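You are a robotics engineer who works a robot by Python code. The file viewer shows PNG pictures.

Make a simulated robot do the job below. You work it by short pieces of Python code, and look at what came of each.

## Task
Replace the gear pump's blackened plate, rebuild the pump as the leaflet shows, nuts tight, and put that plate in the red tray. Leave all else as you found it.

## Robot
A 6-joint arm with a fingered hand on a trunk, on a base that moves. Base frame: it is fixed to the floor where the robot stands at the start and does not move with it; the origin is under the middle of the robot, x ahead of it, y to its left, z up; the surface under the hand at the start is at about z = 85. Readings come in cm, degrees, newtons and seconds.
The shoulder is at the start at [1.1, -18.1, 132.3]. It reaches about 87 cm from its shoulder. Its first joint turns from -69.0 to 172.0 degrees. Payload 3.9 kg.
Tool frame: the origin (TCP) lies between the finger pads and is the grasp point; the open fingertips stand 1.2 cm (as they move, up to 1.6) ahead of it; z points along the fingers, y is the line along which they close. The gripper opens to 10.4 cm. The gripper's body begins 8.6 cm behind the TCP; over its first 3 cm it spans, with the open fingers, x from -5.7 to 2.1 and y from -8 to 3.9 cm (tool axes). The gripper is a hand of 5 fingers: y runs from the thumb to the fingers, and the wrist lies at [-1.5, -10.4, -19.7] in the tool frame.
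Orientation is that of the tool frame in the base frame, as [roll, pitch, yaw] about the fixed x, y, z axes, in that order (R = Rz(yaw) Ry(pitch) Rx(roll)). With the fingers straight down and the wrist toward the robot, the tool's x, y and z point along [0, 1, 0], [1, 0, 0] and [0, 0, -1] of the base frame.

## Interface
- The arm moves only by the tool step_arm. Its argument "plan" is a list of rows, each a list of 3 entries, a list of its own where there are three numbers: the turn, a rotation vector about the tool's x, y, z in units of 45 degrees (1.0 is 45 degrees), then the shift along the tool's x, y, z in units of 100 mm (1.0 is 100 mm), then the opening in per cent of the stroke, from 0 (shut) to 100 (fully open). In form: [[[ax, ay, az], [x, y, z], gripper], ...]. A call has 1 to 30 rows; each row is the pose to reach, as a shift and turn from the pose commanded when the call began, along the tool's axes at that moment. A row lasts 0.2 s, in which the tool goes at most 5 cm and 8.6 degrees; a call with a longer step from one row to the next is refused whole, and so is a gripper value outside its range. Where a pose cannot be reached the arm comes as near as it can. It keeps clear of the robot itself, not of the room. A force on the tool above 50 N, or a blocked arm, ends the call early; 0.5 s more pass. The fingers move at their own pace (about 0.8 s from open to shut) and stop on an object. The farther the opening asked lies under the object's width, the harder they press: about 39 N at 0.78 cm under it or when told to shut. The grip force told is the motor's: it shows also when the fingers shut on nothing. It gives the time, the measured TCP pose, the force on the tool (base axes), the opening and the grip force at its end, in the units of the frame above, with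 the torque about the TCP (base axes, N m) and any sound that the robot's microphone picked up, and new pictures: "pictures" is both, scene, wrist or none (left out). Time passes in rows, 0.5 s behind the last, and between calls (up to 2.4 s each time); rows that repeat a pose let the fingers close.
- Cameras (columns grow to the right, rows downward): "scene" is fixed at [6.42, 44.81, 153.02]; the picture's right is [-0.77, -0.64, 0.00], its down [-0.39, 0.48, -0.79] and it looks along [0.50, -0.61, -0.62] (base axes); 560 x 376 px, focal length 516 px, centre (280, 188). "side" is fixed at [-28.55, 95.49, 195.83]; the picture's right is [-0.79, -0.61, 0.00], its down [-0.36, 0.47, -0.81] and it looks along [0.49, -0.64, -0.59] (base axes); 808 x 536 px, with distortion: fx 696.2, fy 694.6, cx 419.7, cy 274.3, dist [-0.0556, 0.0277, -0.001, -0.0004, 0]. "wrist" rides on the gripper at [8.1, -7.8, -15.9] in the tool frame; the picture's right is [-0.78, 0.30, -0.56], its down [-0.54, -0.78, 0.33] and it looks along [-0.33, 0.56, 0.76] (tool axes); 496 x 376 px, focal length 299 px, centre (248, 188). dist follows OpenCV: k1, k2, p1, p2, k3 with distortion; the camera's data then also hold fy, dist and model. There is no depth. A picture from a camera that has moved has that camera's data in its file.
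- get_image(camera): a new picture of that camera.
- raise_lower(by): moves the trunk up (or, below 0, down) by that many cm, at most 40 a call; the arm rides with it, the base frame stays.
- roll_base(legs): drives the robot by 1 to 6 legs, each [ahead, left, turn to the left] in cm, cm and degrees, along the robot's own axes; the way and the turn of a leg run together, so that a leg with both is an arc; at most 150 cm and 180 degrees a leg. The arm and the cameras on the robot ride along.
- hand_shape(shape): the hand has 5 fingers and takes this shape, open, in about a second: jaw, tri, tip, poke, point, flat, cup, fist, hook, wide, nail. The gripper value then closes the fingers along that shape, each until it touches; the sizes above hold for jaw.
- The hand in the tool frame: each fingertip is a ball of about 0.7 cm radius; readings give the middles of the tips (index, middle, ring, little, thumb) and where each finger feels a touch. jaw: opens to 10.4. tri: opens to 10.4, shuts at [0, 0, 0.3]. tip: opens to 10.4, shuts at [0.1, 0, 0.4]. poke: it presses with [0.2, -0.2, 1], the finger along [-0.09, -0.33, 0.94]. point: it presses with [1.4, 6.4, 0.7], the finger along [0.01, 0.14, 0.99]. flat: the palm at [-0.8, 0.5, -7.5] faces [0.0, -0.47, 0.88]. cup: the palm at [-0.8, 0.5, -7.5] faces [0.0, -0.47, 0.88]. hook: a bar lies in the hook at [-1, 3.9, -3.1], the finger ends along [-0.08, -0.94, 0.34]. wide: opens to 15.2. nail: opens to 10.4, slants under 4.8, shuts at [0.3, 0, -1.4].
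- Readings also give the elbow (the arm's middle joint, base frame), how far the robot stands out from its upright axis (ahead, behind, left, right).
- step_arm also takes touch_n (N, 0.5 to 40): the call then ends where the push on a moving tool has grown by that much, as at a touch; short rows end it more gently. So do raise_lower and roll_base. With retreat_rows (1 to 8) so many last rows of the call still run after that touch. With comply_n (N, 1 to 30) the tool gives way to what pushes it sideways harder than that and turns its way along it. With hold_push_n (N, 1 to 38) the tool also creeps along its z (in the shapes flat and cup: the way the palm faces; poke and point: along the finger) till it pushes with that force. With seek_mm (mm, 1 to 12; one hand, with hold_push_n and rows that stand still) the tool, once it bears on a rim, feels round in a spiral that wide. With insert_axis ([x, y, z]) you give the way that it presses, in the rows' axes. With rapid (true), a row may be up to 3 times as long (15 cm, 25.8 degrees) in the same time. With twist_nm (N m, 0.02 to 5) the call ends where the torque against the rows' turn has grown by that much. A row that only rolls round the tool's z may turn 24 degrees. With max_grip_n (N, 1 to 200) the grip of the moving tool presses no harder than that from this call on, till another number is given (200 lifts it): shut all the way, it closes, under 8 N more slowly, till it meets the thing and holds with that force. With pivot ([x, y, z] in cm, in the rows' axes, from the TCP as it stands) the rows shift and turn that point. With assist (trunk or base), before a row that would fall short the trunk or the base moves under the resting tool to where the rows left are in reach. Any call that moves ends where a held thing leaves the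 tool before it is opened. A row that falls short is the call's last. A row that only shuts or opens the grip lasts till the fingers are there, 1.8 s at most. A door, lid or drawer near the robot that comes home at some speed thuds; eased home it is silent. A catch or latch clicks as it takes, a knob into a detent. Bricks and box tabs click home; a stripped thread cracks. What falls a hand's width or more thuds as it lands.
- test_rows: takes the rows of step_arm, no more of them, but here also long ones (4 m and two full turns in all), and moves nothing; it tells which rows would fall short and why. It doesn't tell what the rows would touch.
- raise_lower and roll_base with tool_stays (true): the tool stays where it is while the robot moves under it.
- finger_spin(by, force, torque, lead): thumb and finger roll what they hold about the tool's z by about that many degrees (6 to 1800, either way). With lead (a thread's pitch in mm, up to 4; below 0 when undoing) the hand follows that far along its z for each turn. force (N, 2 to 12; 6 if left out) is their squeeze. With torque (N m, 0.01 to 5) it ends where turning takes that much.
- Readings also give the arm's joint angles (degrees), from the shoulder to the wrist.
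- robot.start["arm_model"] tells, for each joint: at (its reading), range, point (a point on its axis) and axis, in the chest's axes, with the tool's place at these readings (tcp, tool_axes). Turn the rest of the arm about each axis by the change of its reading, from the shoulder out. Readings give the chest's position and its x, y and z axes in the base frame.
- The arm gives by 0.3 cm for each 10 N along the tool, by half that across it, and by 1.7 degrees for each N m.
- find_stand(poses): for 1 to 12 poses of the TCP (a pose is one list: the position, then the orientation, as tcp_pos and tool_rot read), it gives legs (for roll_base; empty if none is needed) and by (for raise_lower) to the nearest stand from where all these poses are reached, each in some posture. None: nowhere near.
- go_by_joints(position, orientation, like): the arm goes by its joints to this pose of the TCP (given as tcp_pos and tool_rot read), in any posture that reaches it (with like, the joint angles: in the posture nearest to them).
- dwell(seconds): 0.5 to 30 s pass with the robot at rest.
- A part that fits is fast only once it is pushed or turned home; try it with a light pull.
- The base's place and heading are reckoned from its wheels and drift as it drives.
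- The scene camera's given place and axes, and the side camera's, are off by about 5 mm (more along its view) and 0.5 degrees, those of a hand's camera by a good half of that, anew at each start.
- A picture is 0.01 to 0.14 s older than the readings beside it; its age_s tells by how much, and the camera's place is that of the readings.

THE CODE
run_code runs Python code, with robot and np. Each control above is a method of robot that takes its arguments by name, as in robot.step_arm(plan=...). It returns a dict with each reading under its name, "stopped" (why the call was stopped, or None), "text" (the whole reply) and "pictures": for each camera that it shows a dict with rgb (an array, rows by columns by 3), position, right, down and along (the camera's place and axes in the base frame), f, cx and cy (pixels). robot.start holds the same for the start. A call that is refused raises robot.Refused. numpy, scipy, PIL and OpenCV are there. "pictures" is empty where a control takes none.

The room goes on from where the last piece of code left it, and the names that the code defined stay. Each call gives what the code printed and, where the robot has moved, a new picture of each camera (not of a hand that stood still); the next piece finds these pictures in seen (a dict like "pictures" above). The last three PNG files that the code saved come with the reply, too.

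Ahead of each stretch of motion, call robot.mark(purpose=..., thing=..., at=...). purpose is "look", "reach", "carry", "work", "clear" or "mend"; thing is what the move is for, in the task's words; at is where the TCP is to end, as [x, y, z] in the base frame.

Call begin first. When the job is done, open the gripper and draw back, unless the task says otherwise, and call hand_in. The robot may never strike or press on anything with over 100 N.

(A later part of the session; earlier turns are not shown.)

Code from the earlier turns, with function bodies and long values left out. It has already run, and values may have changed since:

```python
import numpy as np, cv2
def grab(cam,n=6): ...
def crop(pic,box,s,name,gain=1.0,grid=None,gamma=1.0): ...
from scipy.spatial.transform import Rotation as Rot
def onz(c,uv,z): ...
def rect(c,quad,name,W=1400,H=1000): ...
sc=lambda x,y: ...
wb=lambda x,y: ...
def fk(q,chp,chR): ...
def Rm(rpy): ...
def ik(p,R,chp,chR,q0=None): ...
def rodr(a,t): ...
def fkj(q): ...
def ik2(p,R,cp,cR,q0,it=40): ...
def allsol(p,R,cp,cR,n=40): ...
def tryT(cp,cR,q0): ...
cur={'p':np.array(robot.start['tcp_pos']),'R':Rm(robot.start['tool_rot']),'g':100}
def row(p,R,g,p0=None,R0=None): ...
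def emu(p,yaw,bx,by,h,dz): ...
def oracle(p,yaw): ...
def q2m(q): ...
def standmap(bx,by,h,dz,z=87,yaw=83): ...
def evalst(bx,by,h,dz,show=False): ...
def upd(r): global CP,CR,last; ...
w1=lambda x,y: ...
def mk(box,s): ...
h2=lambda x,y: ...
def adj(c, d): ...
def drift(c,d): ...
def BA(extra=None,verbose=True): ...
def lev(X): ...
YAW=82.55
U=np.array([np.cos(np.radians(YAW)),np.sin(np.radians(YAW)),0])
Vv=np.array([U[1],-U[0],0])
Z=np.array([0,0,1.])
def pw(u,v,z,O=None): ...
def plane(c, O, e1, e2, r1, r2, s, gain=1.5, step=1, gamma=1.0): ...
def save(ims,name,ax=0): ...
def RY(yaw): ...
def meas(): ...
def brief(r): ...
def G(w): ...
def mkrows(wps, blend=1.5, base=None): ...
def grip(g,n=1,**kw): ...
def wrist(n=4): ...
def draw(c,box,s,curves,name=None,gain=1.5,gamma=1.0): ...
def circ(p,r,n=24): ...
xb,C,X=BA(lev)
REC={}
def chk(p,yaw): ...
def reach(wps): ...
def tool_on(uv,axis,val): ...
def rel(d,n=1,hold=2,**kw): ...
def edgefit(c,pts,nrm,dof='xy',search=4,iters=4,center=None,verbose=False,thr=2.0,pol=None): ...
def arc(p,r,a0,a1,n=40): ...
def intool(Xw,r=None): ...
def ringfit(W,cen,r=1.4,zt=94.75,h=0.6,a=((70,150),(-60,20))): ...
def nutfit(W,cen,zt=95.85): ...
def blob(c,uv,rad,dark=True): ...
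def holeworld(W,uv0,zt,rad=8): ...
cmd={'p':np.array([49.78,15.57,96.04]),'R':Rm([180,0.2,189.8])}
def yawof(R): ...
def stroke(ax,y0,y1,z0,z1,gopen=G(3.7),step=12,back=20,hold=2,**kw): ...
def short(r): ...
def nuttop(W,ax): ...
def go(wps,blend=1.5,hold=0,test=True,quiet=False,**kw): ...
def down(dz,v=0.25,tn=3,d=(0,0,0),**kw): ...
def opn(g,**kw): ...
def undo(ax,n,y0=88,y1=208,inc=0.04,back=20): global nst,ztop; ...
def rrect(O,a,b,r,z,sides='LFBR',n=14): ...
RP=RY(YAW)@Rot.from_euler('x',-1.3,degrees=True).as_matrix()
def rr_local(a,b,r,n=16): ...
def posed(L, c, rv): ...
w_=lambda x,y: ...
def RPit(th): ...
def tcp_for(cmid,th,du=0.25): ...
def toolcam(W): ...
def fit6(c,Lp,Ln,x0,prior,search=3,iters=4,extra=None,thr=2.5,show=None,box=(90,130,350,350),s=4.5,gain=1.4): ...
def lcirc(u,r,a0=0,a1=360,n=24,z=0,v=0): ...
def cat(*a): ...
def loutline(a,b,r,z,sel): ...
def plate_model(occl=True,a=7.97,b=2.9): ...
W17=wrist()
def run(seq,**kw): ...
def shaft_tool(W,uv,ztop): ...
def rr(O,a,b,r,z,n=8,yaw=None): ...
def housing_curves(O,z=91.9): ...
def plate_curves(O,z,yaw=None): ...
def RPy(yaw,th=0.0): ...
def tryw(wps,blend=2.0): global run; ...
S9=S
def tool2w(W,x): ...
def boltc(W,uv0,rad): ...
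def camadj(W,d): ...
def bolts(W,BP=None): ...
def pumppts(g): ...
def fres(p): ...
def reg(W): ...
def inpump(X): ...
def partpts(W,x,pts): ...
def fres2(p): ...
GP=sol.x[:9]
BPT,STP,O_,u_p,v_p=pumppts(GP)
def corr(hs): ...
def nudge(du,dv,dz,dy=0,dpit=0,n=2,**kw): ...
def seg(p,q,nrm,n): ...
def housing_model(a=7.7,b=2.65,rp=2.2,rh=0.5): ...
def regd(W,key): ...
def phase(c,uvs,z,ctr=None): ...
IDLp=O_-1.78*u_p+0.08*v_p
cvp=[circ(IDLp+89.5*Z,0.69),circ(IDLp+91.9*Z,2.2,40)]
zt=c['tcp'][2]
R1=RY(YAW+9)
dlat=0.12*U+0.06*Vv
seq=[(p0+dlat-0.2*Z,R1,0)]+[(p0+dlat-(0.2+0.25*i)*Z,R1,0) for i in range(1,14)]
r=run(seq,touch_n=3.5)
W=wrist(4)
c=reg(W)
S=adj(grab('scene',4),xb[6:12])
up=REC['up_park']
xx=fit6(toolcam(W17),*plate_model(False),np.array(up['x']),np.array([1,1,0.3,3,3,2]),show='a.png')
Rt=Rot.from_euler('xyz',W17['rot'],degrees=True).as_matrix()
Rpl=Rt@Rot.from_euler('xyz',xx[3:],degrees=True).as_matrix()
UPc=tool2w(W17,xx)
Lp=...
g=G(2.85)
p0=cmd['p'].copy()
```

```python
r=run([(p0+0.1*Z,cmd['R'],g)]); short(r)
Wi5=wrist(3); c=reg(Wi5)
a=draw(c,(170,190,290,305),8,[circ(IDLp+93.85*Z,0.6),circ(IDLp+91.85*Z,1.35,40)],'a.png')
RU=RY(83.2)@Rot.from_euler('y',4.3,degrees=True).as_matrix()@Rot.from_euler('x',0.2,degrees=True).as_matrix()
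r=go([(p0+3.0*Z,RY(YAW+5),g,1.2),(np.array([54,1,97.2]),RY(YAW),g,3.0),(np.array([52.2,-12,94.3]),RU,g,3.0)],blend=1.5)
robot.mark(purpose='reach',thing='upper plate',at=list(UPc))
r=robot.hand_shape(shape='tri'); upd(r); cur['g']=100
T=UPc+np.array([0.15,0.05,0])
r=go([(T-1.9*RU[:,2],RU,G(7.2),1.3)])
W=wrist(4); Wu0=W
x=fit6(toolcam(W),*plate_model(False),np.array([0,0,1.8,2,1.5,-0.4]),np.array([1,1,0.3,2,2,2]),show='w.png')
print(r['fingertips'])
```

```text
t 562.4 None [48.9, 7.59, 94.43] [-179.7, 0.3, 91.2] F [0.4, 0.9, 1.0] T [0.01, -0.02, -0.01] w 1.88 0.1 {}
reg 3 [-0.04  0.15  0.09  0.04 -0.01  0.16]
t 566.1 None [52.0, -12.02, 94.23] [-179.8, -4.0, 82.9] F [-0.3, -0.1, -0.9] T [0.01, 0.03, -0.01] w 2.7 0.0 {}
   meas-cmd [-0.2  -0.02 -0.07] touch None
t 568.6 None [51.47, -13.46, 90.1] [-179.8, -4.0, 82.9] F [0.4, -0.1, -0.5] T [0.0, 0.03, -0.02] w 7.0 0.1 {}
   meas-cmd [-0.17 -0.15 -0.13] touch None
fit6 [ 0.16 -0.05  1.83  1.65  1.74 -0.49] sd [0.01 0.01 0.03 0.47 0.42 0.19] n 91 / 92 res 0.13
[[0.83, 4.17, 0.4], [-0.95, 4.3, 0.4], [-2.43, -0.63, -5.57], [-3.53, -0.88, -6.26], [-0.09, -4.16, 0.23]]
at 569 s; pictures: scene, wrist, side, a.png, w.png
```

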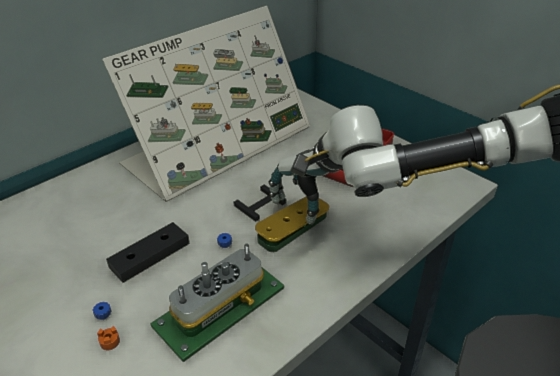

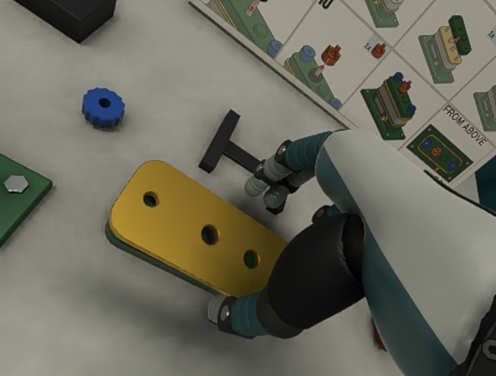

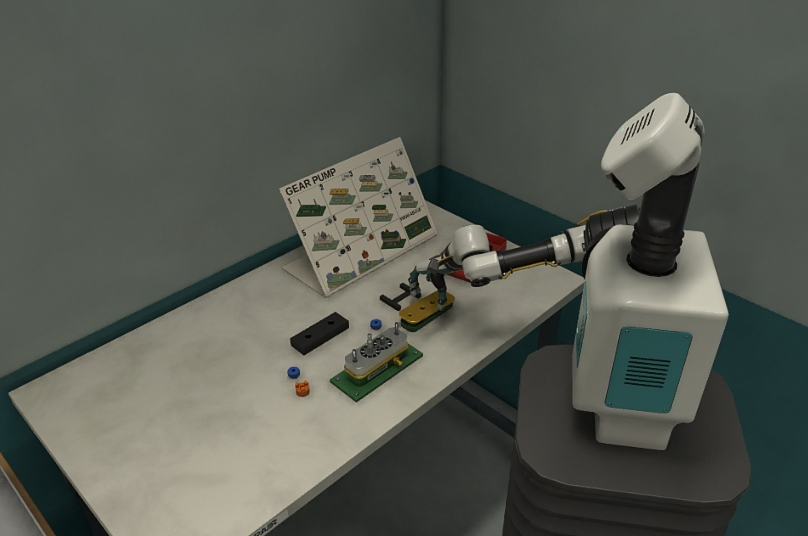

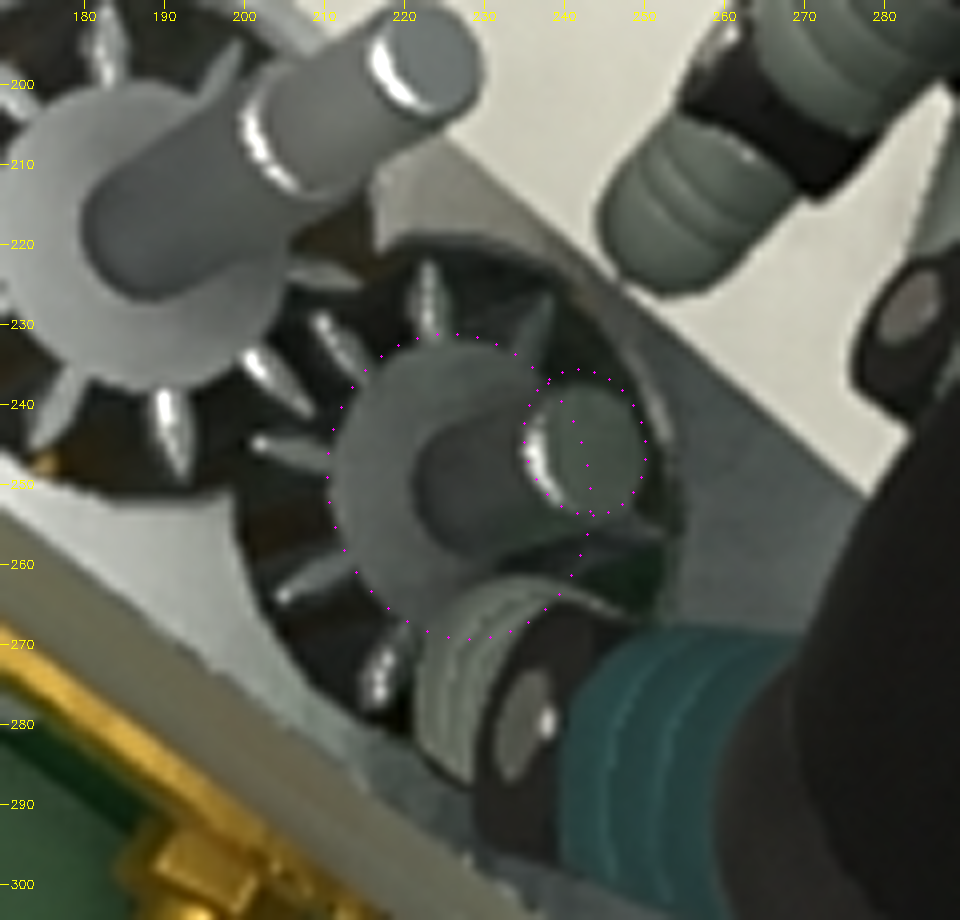

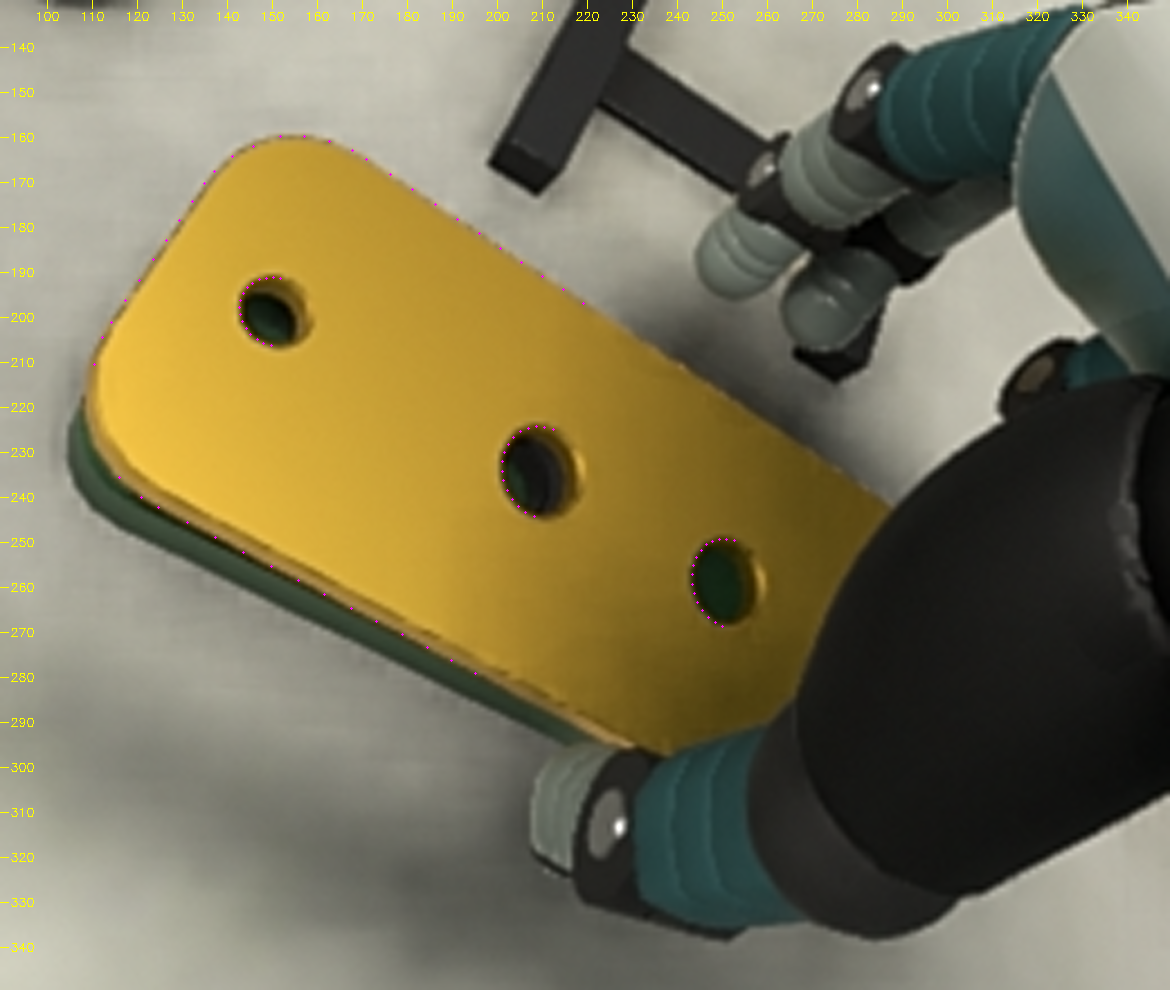

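```python
p0=cmd['p'].copy(); R0=cmd['R'].copy(); R1=R0@Rot.from_euler('y',0.9,degrees=True).as_matrix()
d=R0@np.array([0.09,0.0,1.96])
seq=[(p0+d*t,R1,cur['g']) for t in [0.25,0.5,0.75,0.92,1.0]]
r=run(seq,touch_n=4); short(r)
W=wrist(4); Wu1=W
x=fit6(toolcam(W),*plate_model(False),np.array([0.07,-0.05,-0.15,1.7,0.8,-0.4]),np.array([1,1,0.3,2,2,2]),show='w.png')
```

```text
t 570.0 None [51.51, -13.26, 88.2] [-179.6, -4.8, 82.9] F [0.2, 0.6, 0.1] T [0.0, -0.02, 0.0] w 7.15 0.1 {}
fit6 [ 0.06  0.01 -0.16  1.5   0.76 -0.38] sd [0.01 0.02 0.02 0.43 0.42 0.23] n 91 / 92 res 0.14
at 570 s; pictures: scene, wrist, side, w.png
```

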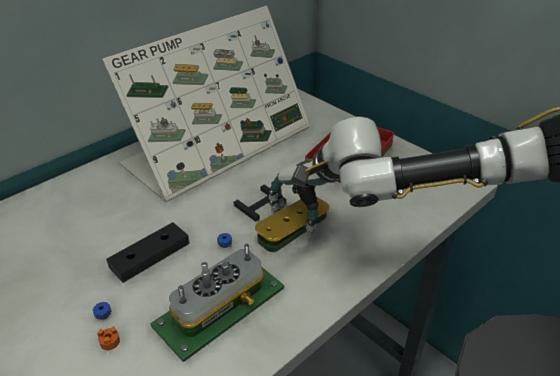

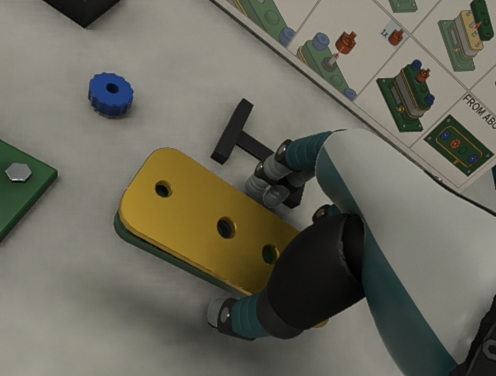

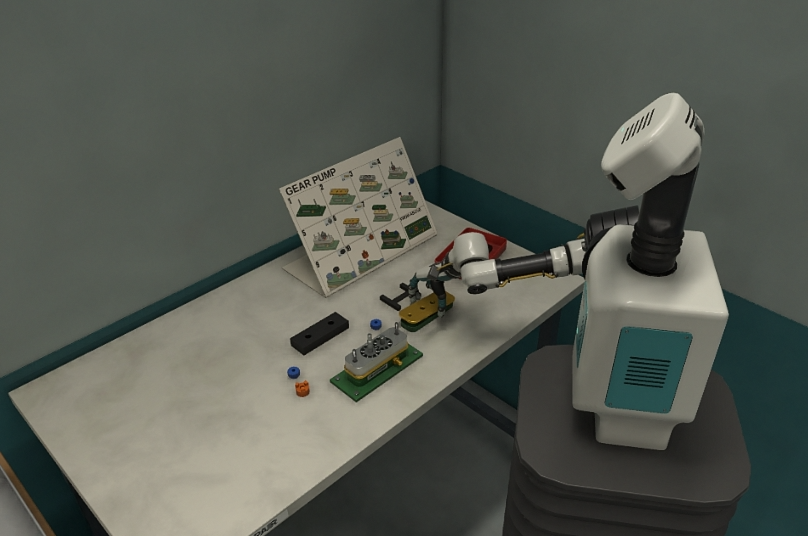

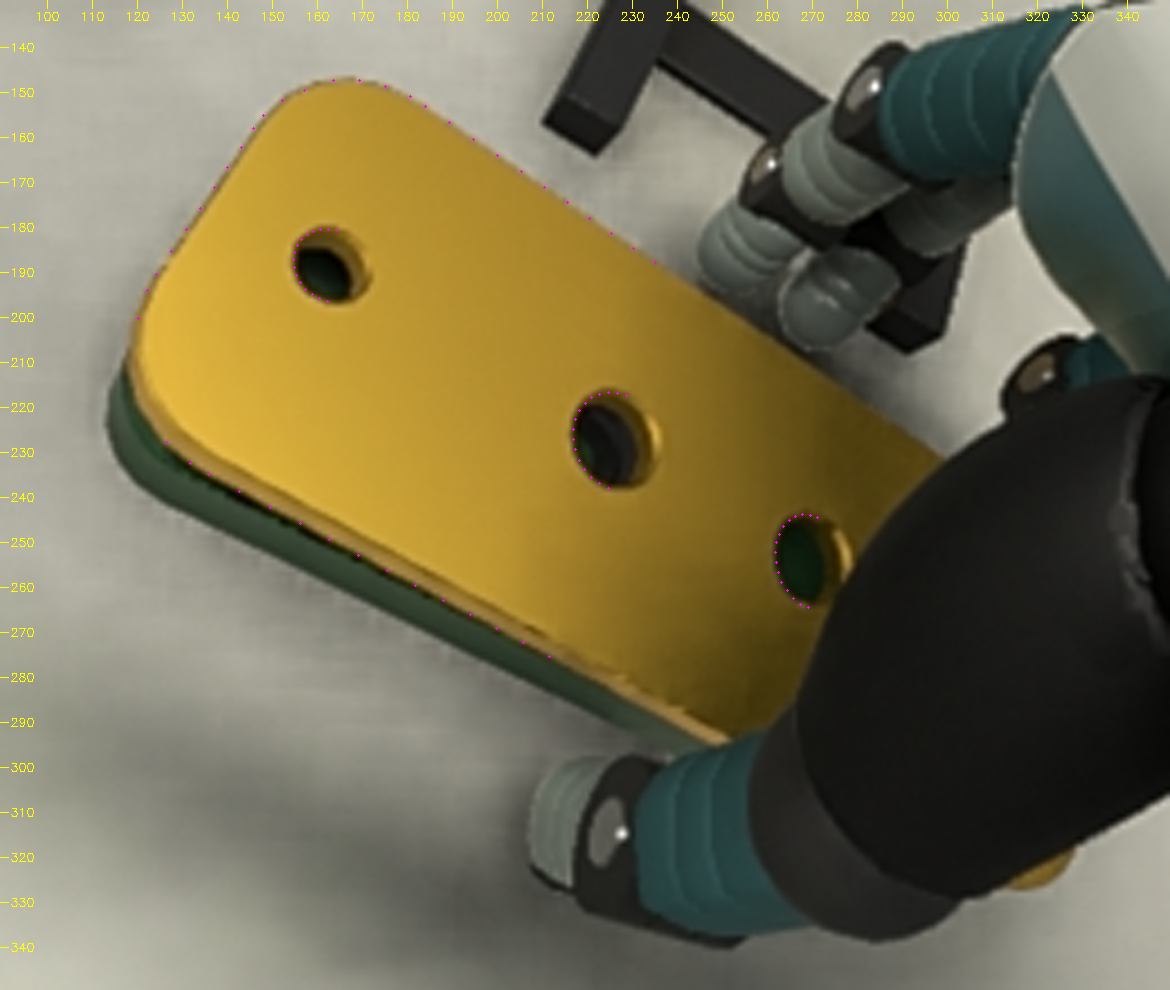

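```python
PCp=O_+0.02*u_p+0.09*v_p
RL=RY(82.5)@Rot.from_euler('y',-1.0,degrees=True).as_matrix()@Rot.from_euler('x',-1.3,degrees=True).as_matrix()
p0=cmd['p'].copy()
path=[(np.array([54.5,-8,95.0]),RL,None,2.5),(np.array([54.5,2,98.3]),RL,None,3.0),(PCp+np.array([0.1,0,98.4]),RL,None,2.0),(PCp+np.array([0.1,0,97.9]),RL,None,0.5)]
t=tryw([(p0+3*Z,None,None,1.5)]+path,1.5); print(t)
assert t.startswith('ok')
r=run([(cmd['p'],cmd['R'],0)]*3,max_grip_n=32); short(r); print(r['fingertips'])
robot.mark(purpose='carry',thing='upper plate',at=list(PCp+92.5*Z))
r=run([(p0+dz*Z,cmd['R'],0) for dz in [0.2,0.6,1.2,2.0,2.9]],touch_n=16); short(r); print(r['fingertips'])
W=wrist(3); Wu2=W
x=fit6(toolcam(W),*plate_model(True),np.array([0.06,0,-0.05,1.5,1.5,-0.4]),np.array([1,1,0.15,2,3,2]),show='a.png')
if r['stopped'] is None and abs(x[4])<6 and r['ft_force'][2]<-2.5 and x[2]<0.2:
    r=go(path,blend=1.5); print(r['fingertips'])
    W=wrist(4); Wu3=W
    x=fit6(toolcam(W),*plate_model(True),x,np.array([1,1,0.15,2,3,2]),show='w.png')
    TGT=np.array([[6.32,0.08],[-6.28,0.11]])
    c=reg(W); corr(partpts(c,x,[(6.3,0,0.55),(-6.3,0,0.55)]))
```

```text
ok 16 rows
t 571.9 None [51.48, -13.23, 88.19] [-179.6, -4.8, 82.9] F [0.31, -0.14, 0.1] T [0.02, 0.02, 0.0] w 4.5 32.3 {}
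[[0.84, 3.31, 0.32], [-1.0, 3.27, 0.34], [-2.46, -0.69, -6.26], [-3.54, -0.79, -6.77], [0.07, -3.34, 0.31]]
t 573.7 None [51.43, -13.0, 90.9] [-179.6, -4.8, 82.9] F [-0.6, 0.1, -5.1] T [0.02, -0.01, 0.02] w 4.46 32.3 {}
[[0.84, 3.31, 0.32], [-1.0, 3.27, 0.34], [-2.46, -0.46, -6.56], [-3.68, -0.54, -7.07], [0.07, -3.34, 0.31]]
fit6 [-0.04 -0.16  0.    2.76  1.64  0.91] sd [0.01 0.03 0.05 0.52 0.69 0.36] n 54 / 74 res 0.3
t 577.5 None [48.94, 9.18, 97.69] [178.9, 1.5, 82.3] F [-0.2, 0.2, -4.1] T [0.02, -0.01, -0.01] w 4.44 32.3 {}
   meas-cmd [-0.07 -0.26 -0.21] touch [[0.78, 2.93, 0.32], [-1.06, 2.84, 0.36], None, None, [0.04, -2.85, 0.26]]
[[0.84, 3.31, 0.32], [-0.98, 3.26, 0.46], [-2.5, -0.42, -6.63], [-3.68, -0.54, -7.07], [0.07, -3.34, 0.31]]
fit6 [-0.04 -0.31 -0.02  5.8   3.17  1.16] sd [0.01 0.03 0.06 0.61 0.65 0.35] n 55 / 74 res 0.32
reg 3 [ 0.06 -0.04  0.06 -0.04 -0.01  0.08]
holes [[6.01, 0.01, 97.41], [-6.59, -0.3, 97.04]] du 0.31 dv 0.24 dyaw 1.55
at 577 s; pictures: scene, wrist, side, a.png, w.png
```

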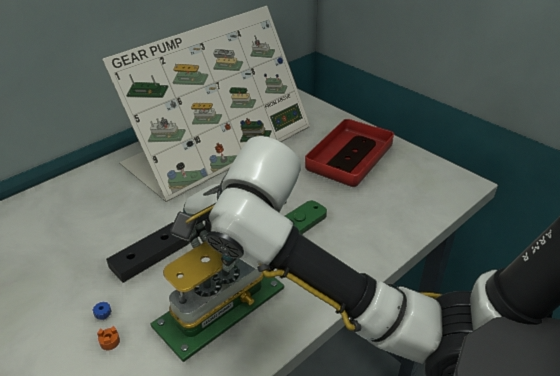

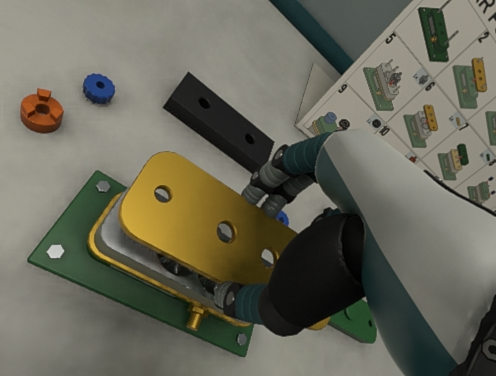

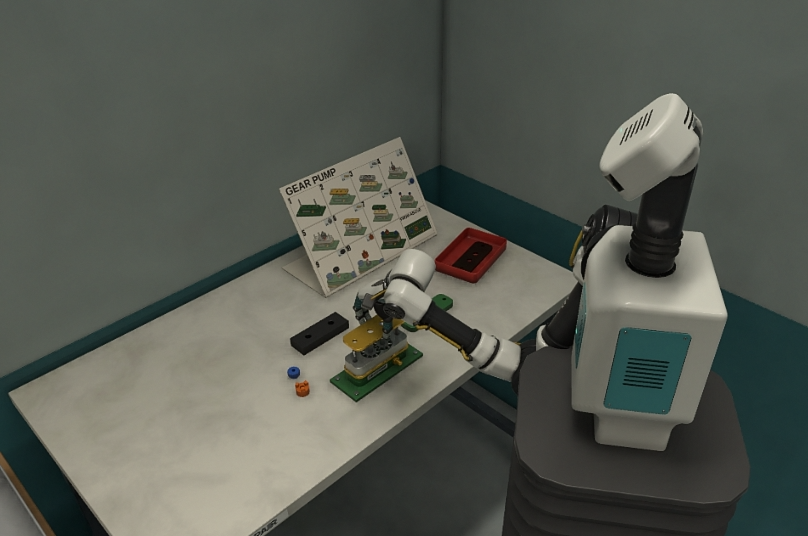

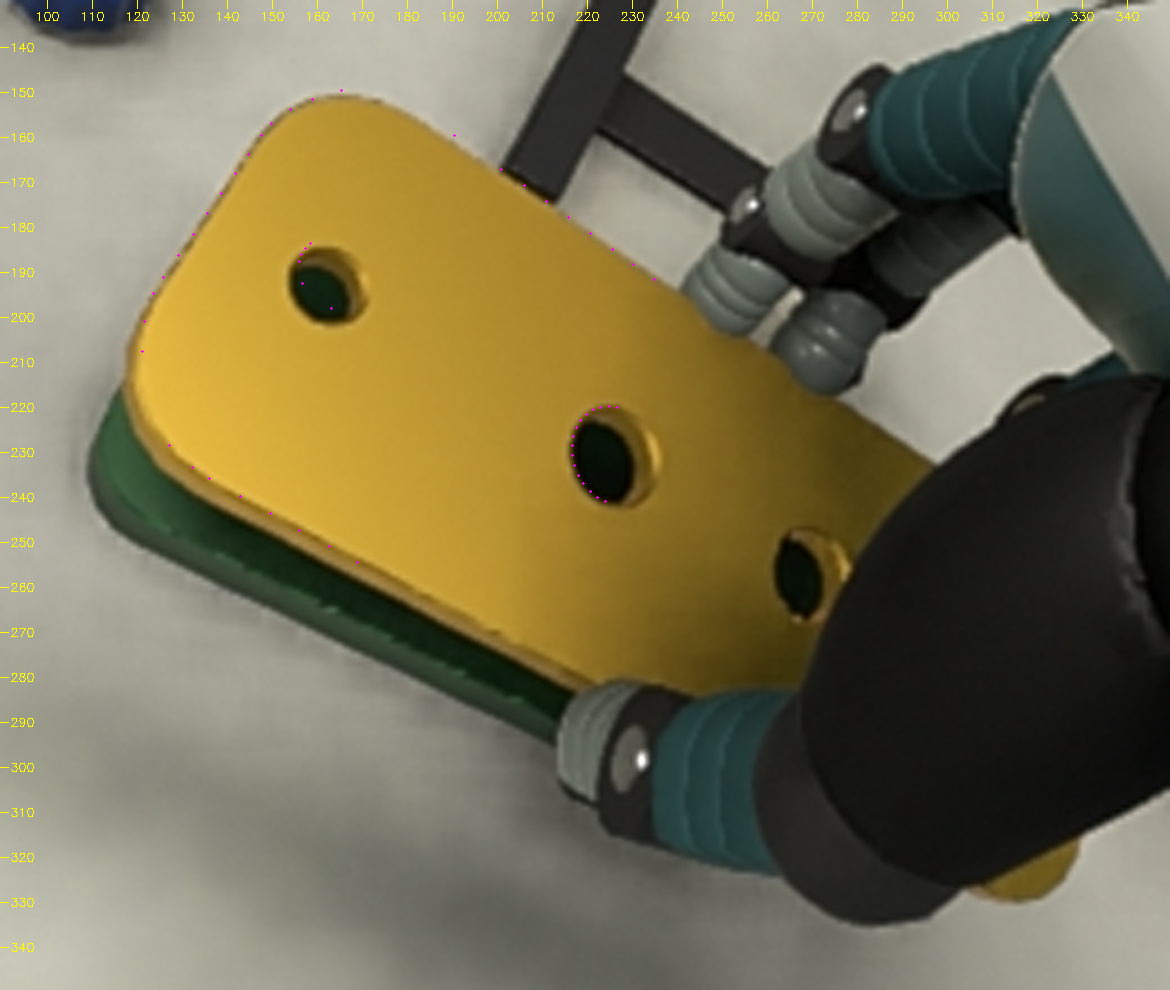

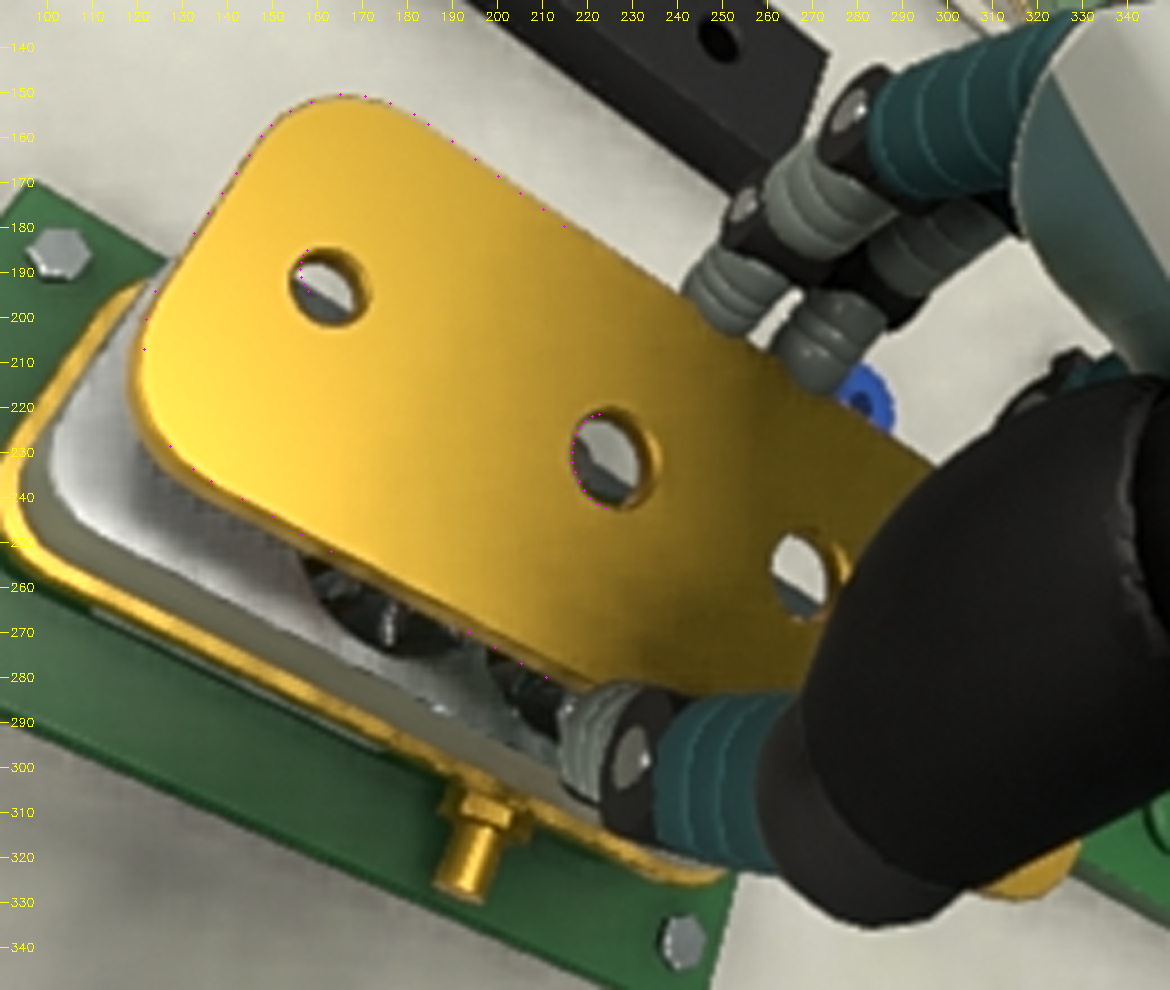

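```python
import io,contextlib,re
def fitbest(W,model,x0,prior,show=None,spread=(0.12,0.15,0.08,0.5,1.2,0.6),n=14):
    rg=np.random.default_rng(0); best=None
    for k in range(n):
        xi=np.array(x0,float)+(rg.normal(size=6)*np.array(spread) if k else 0)
        f=io.StringIO()
        with contextlib.redirect_stdout(f):
            xx=fit6(toolcam(W),*model,xi,np.array(prior,float))
        m=re.search(r'n (\d+) / (\d+) res ([\d.]+)',f.getvalue()); nn,N,rs=int(m[1]),int(m[2]),float(m[3])
        sc=nn/N-0.6*rs
        if best is None or sc>best[0]: best=(sc,xx)
    return fit6(toolcam(W),*model,best[1],np.array(prior,float),show=show)
x=fitbest(W,plate_model(True),[-0.03,-0.18,-0.02,1.6,1.5,-0.8],[1,1,0.15,2,3,2],show='w.png')
corr(partpts(c,x,[(6.3,0,0.55),(-6.3,0,0.55)]))
x2=fitbest(W,plate_model(False),x,[1,1,0.15,2,3,2])
corr(partpts(c,x2,[(6.3,0,0.55),(-6.3,0,0.55)]))
```

```text
fit6 [-0.06 -0.19 -0.1   0.26  0.45 -0.7 ] sd [0.01 0.03 0.05 0.4  0.63 0.31] n 70 / 74 res 0.14
holes [[5.97, -0.02, 97.18], [-6.63, 0.06, 97.42]] du 0.35 dv 0.07 dyaw -0.25
fit6 [-0.05 -0.18 -0.02  0.26  1.49 -0.94] sd [0.01 0.02 0.03 0.46 0.43 0.21] n 84 / 92 res 0.24
holes [[5.98, -0.03, 97.22], [-6.62, 0.11, 97.23]] du 0.34 dv 0.06 dyaw -0.51
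at 577 s; pictures: w.png
```

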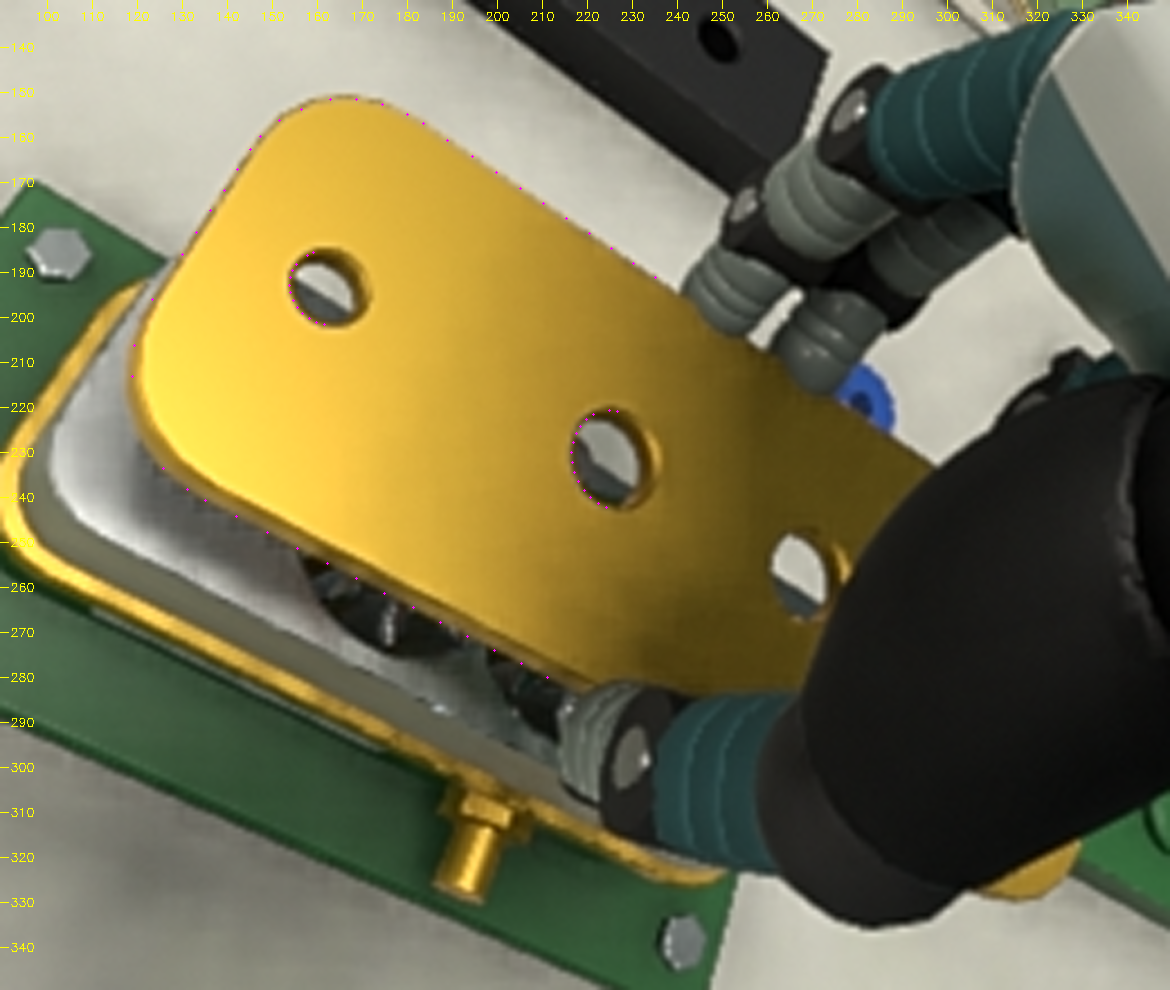

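```python
p0=cmd['p'].copy(); R0=cmd['R'].copy()
R1=Rot.from_euler('z',-0.35,degrees=True).as_matrix()@R0@Rot.from_euler('x',0.6,degrees=True).as_matrix()
dlat=0.3*U+0.07*Vv
seq=[(p0+dlat-0.05*Z,R1,0)]+[(p0+dlat-z*Z,R1,0) for z in [0.25,0.5,0.75,1.0,1.3,1.55]]
r=run(seq,touch_n=4); short(r); print(r['fingertips'])
W=wrist(4); Wu4=W
x=fitbest(W,plate_model(True),x,[1,1,0.15,2,3,2],show='w.png')
c=reg(W); corr(partpts(c,x,[(6.3,0,0.55),(-6.3,0,0.55)]))
```

```text
t 579.3 None [48.95, 9.66, 96.21] [179.5, 1.1, 81.9] F [-0.1, -0.1, -4.5] T [-0.02, -0.01, 0.01] w 4.39 32.1 {}
[[0.84, 3.31, 0.32], [-0.98, 3.26, 0.46], [-2.5, -0.42, -6.63], [-3.68, -0.54, -7.07], [0.07, -3.34, 0.31]]
fit6 [-0.06 -0.15 -0.03  0.49  1.82 -1.46] sd [0.01 0.02 0.04 0.42 0.58 0.33] n 71 / 74 res 0.15
reg 3 [ 0.06  0.07 -0.01  0.03 -0.02  0.01]
holes [[6.57, -0.09, 95.76], [-6.03, 0.07, 95.6]] du -0.25 dv 0.10 dyaw -0.55
at 579 s; pictures: scene, wrist, side, w.png
```

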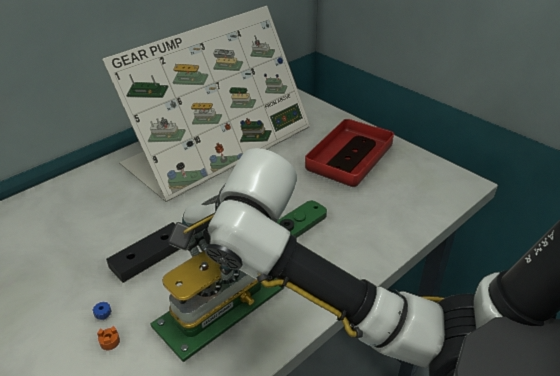

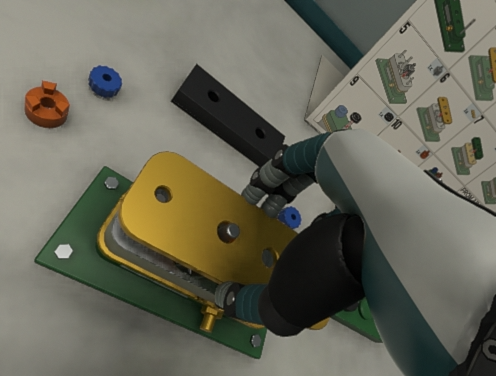

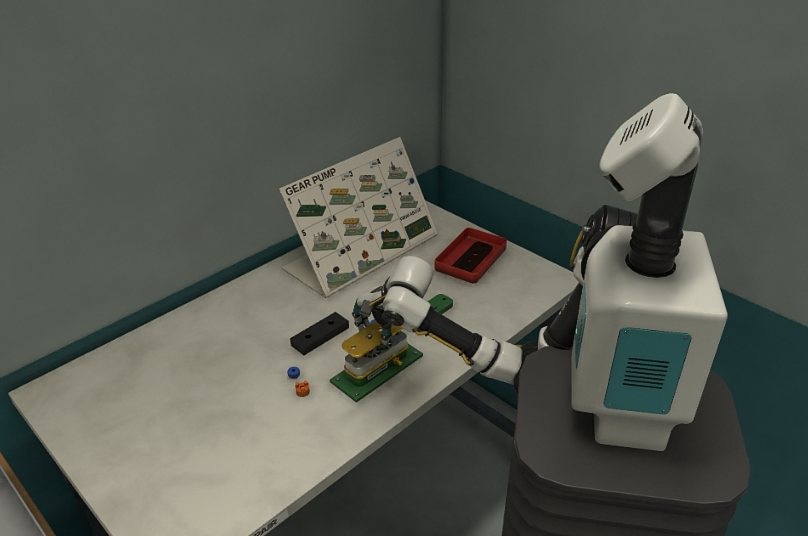

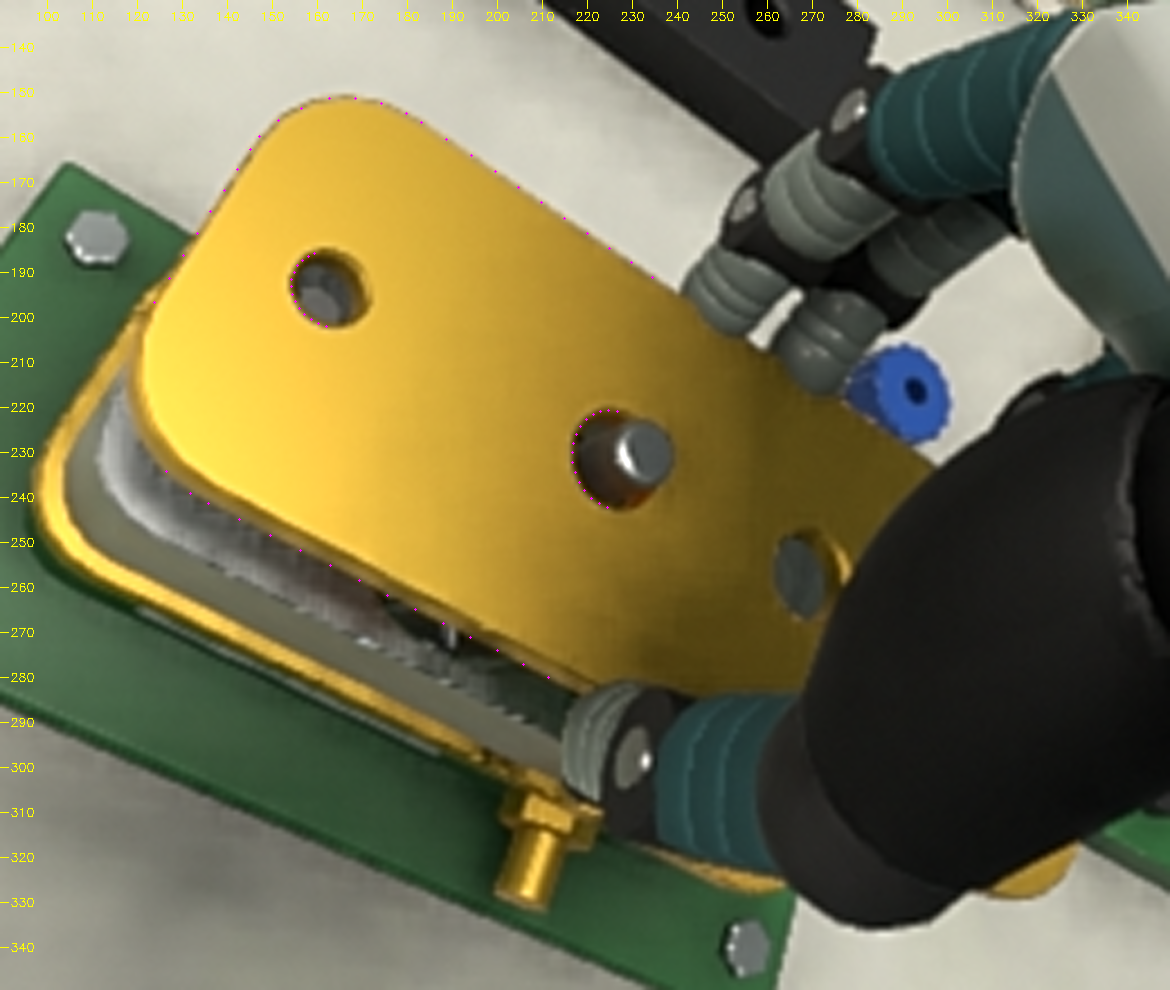

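```python
print(inpump(onz(c,(232.7,230),96.64)), partpts(c,x,[(1.8,0,0)]))
p0=cmd['p'].copy(); R0=cmd['R'].copy()
R1=Rot.from_euler('z',-0.4,degrees=True).as_matrix()@R0
dlat=-0.24*U+0.1*Vv
seq=[(p0+dlat-0.05*Z,R1,0)]+[(p0+dlat-z*Z,R1,0) for z in [0.2,0.35]]
r=run(seq,touch_n=4); short(r)
W=wrist(4); Wu5=W
x=fitbest(W,plate_model(True),x,[1,1,0.15,2,3,2],show='w.png')
c=reg(W); corr(partpts(c,x,[(6.3,0,0.55),(-6.3,0,0.55)]))
```

```text
[ 1.85 -0.   96.64] [array([ 2.06, -0.03, 96.25])]
t 580.3 None [49.06, 9.46, 95.71] [179.5, 1.1, 81.9] F [-0.5, -0.7, -4.6] T [0.02, 0.01, 0.05] w 4.39 31.7 {}
fit6 [-0.07 -0.15 -0.04  0.1   1.14 -1.3 ] sd [0.01 0.02 0.05 0.41 0.61 0.32] n 71 / 74 res 0.14
reg 3 [ 0.06  0.04 -0.03  0.01 -0.02  0.1 ]
holes [[6.34, 0.07, 95.17], [-6.26, 0.2, 95.16]] du -0.02 dv -0.04 dyaw -0.48
at 580 s; pictures: scene, wrist, side, w.png
```

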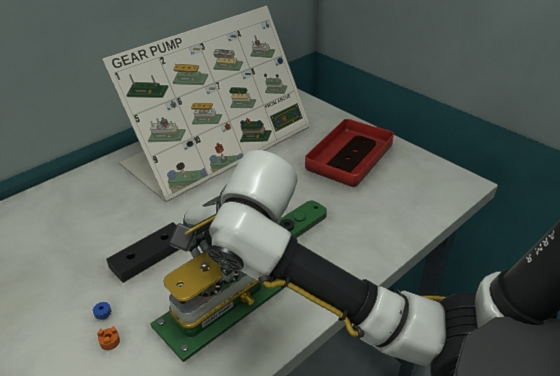

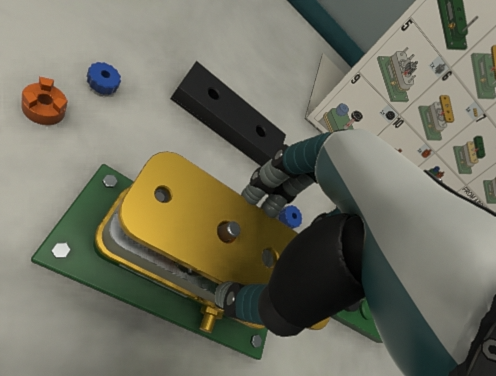

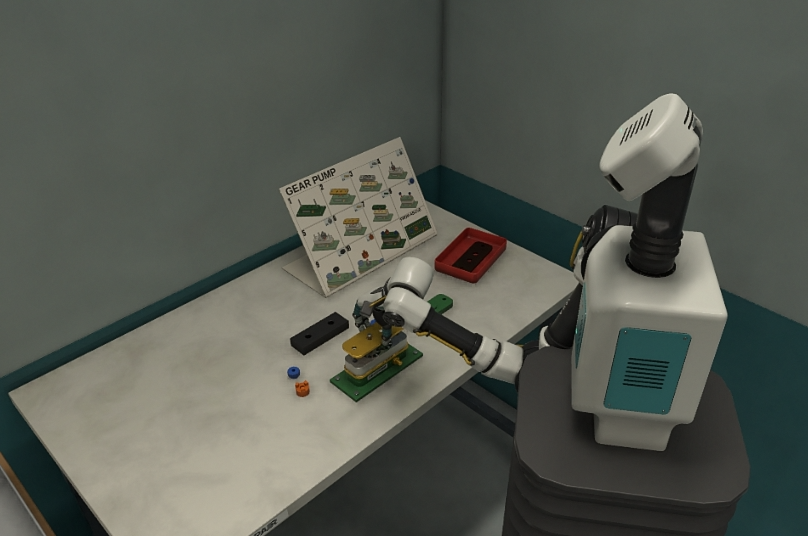

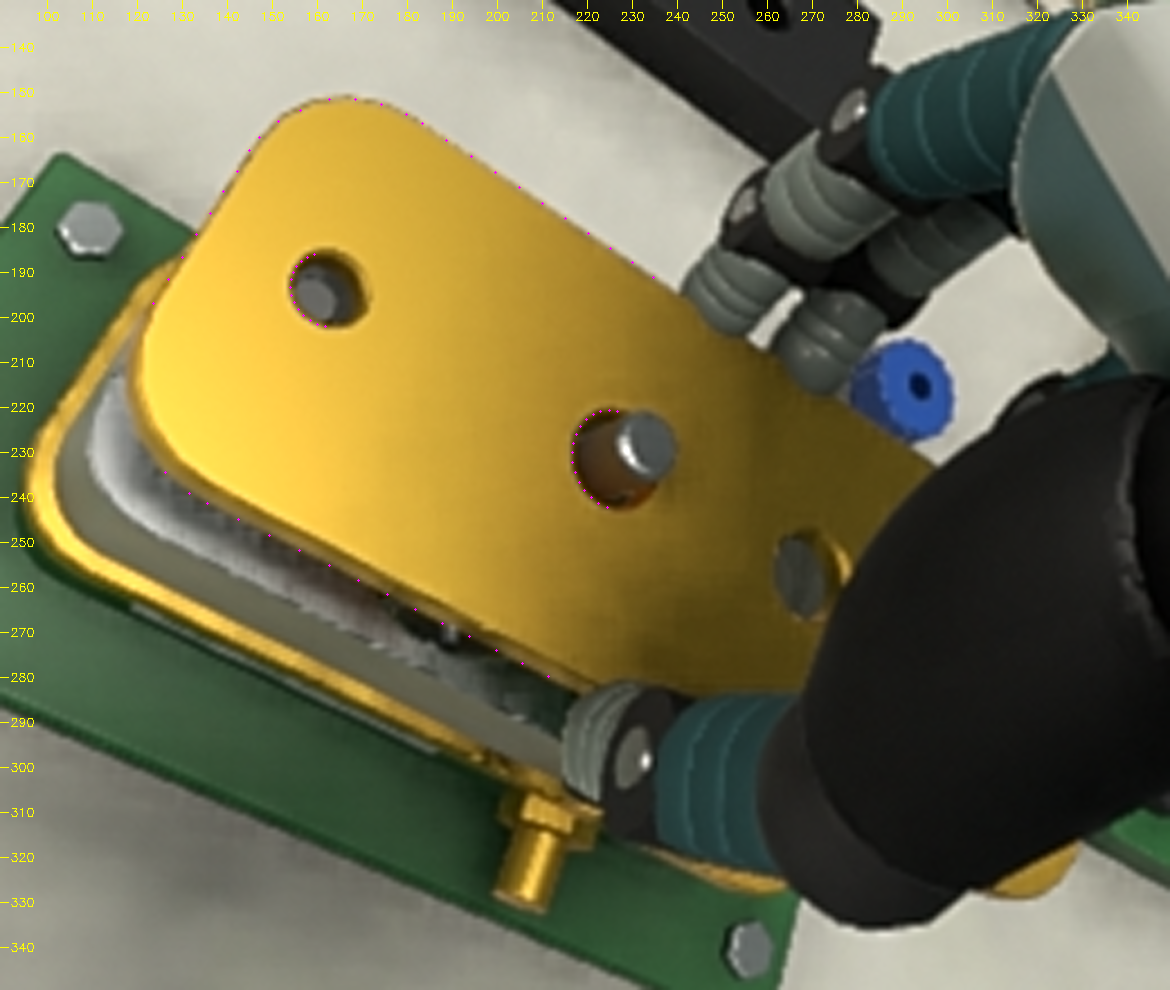

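```python
p0=cmd['p'].copy(); R0=cmd['R'].copy()
R1=Rot.from_euler('z',-0.25,degrees=True).as_matrix()@R0
dlat=-0.02*U-0.04*Vv
zs=[0.2,0.4,0.6,0.8,1.05,1.3,1.55,1.8,2.1,2.4,2.7,2.95,3.15,3.35]
r=run([(p0+dlat-z*Z,R1,0) for z in zs],touch_n=5); short(r); print(r['fingertips'])
W=wrist(4); Wu6=W
c=reg(W)
a=draw(c,(90,140,330,350),4,plate_curves(O_+0.1*v_p,92.45,GP[2])+[circ(STP,0.3)],'w.png',1.4)
S=adj(grab('scene',4),xb[6:12])
b=crop(S,(160,235,270,335),9,'s.png',1.4,10)
```

```text
t 583.4 None [48.89, 9.37, 92.58] [179.6, 1.0, 81.4] F [0.6, 2.6, -2.4] T [0.02, 0.05, 0.0] w 4.37 32.2 {}
[[0.93, 3.34, 0.37], [-0.93, 3.27, 0.37], [-2.5, -0.42, -6.63], [-3.68, -0.54, -7.07], [0.02, -3.38, 0.32]]
reg 2 [-0.06  0.04  0.05  0.02 -0.01  0.01]
at 583 s; pictures: scene, wrist, side, w.png, s.png
```

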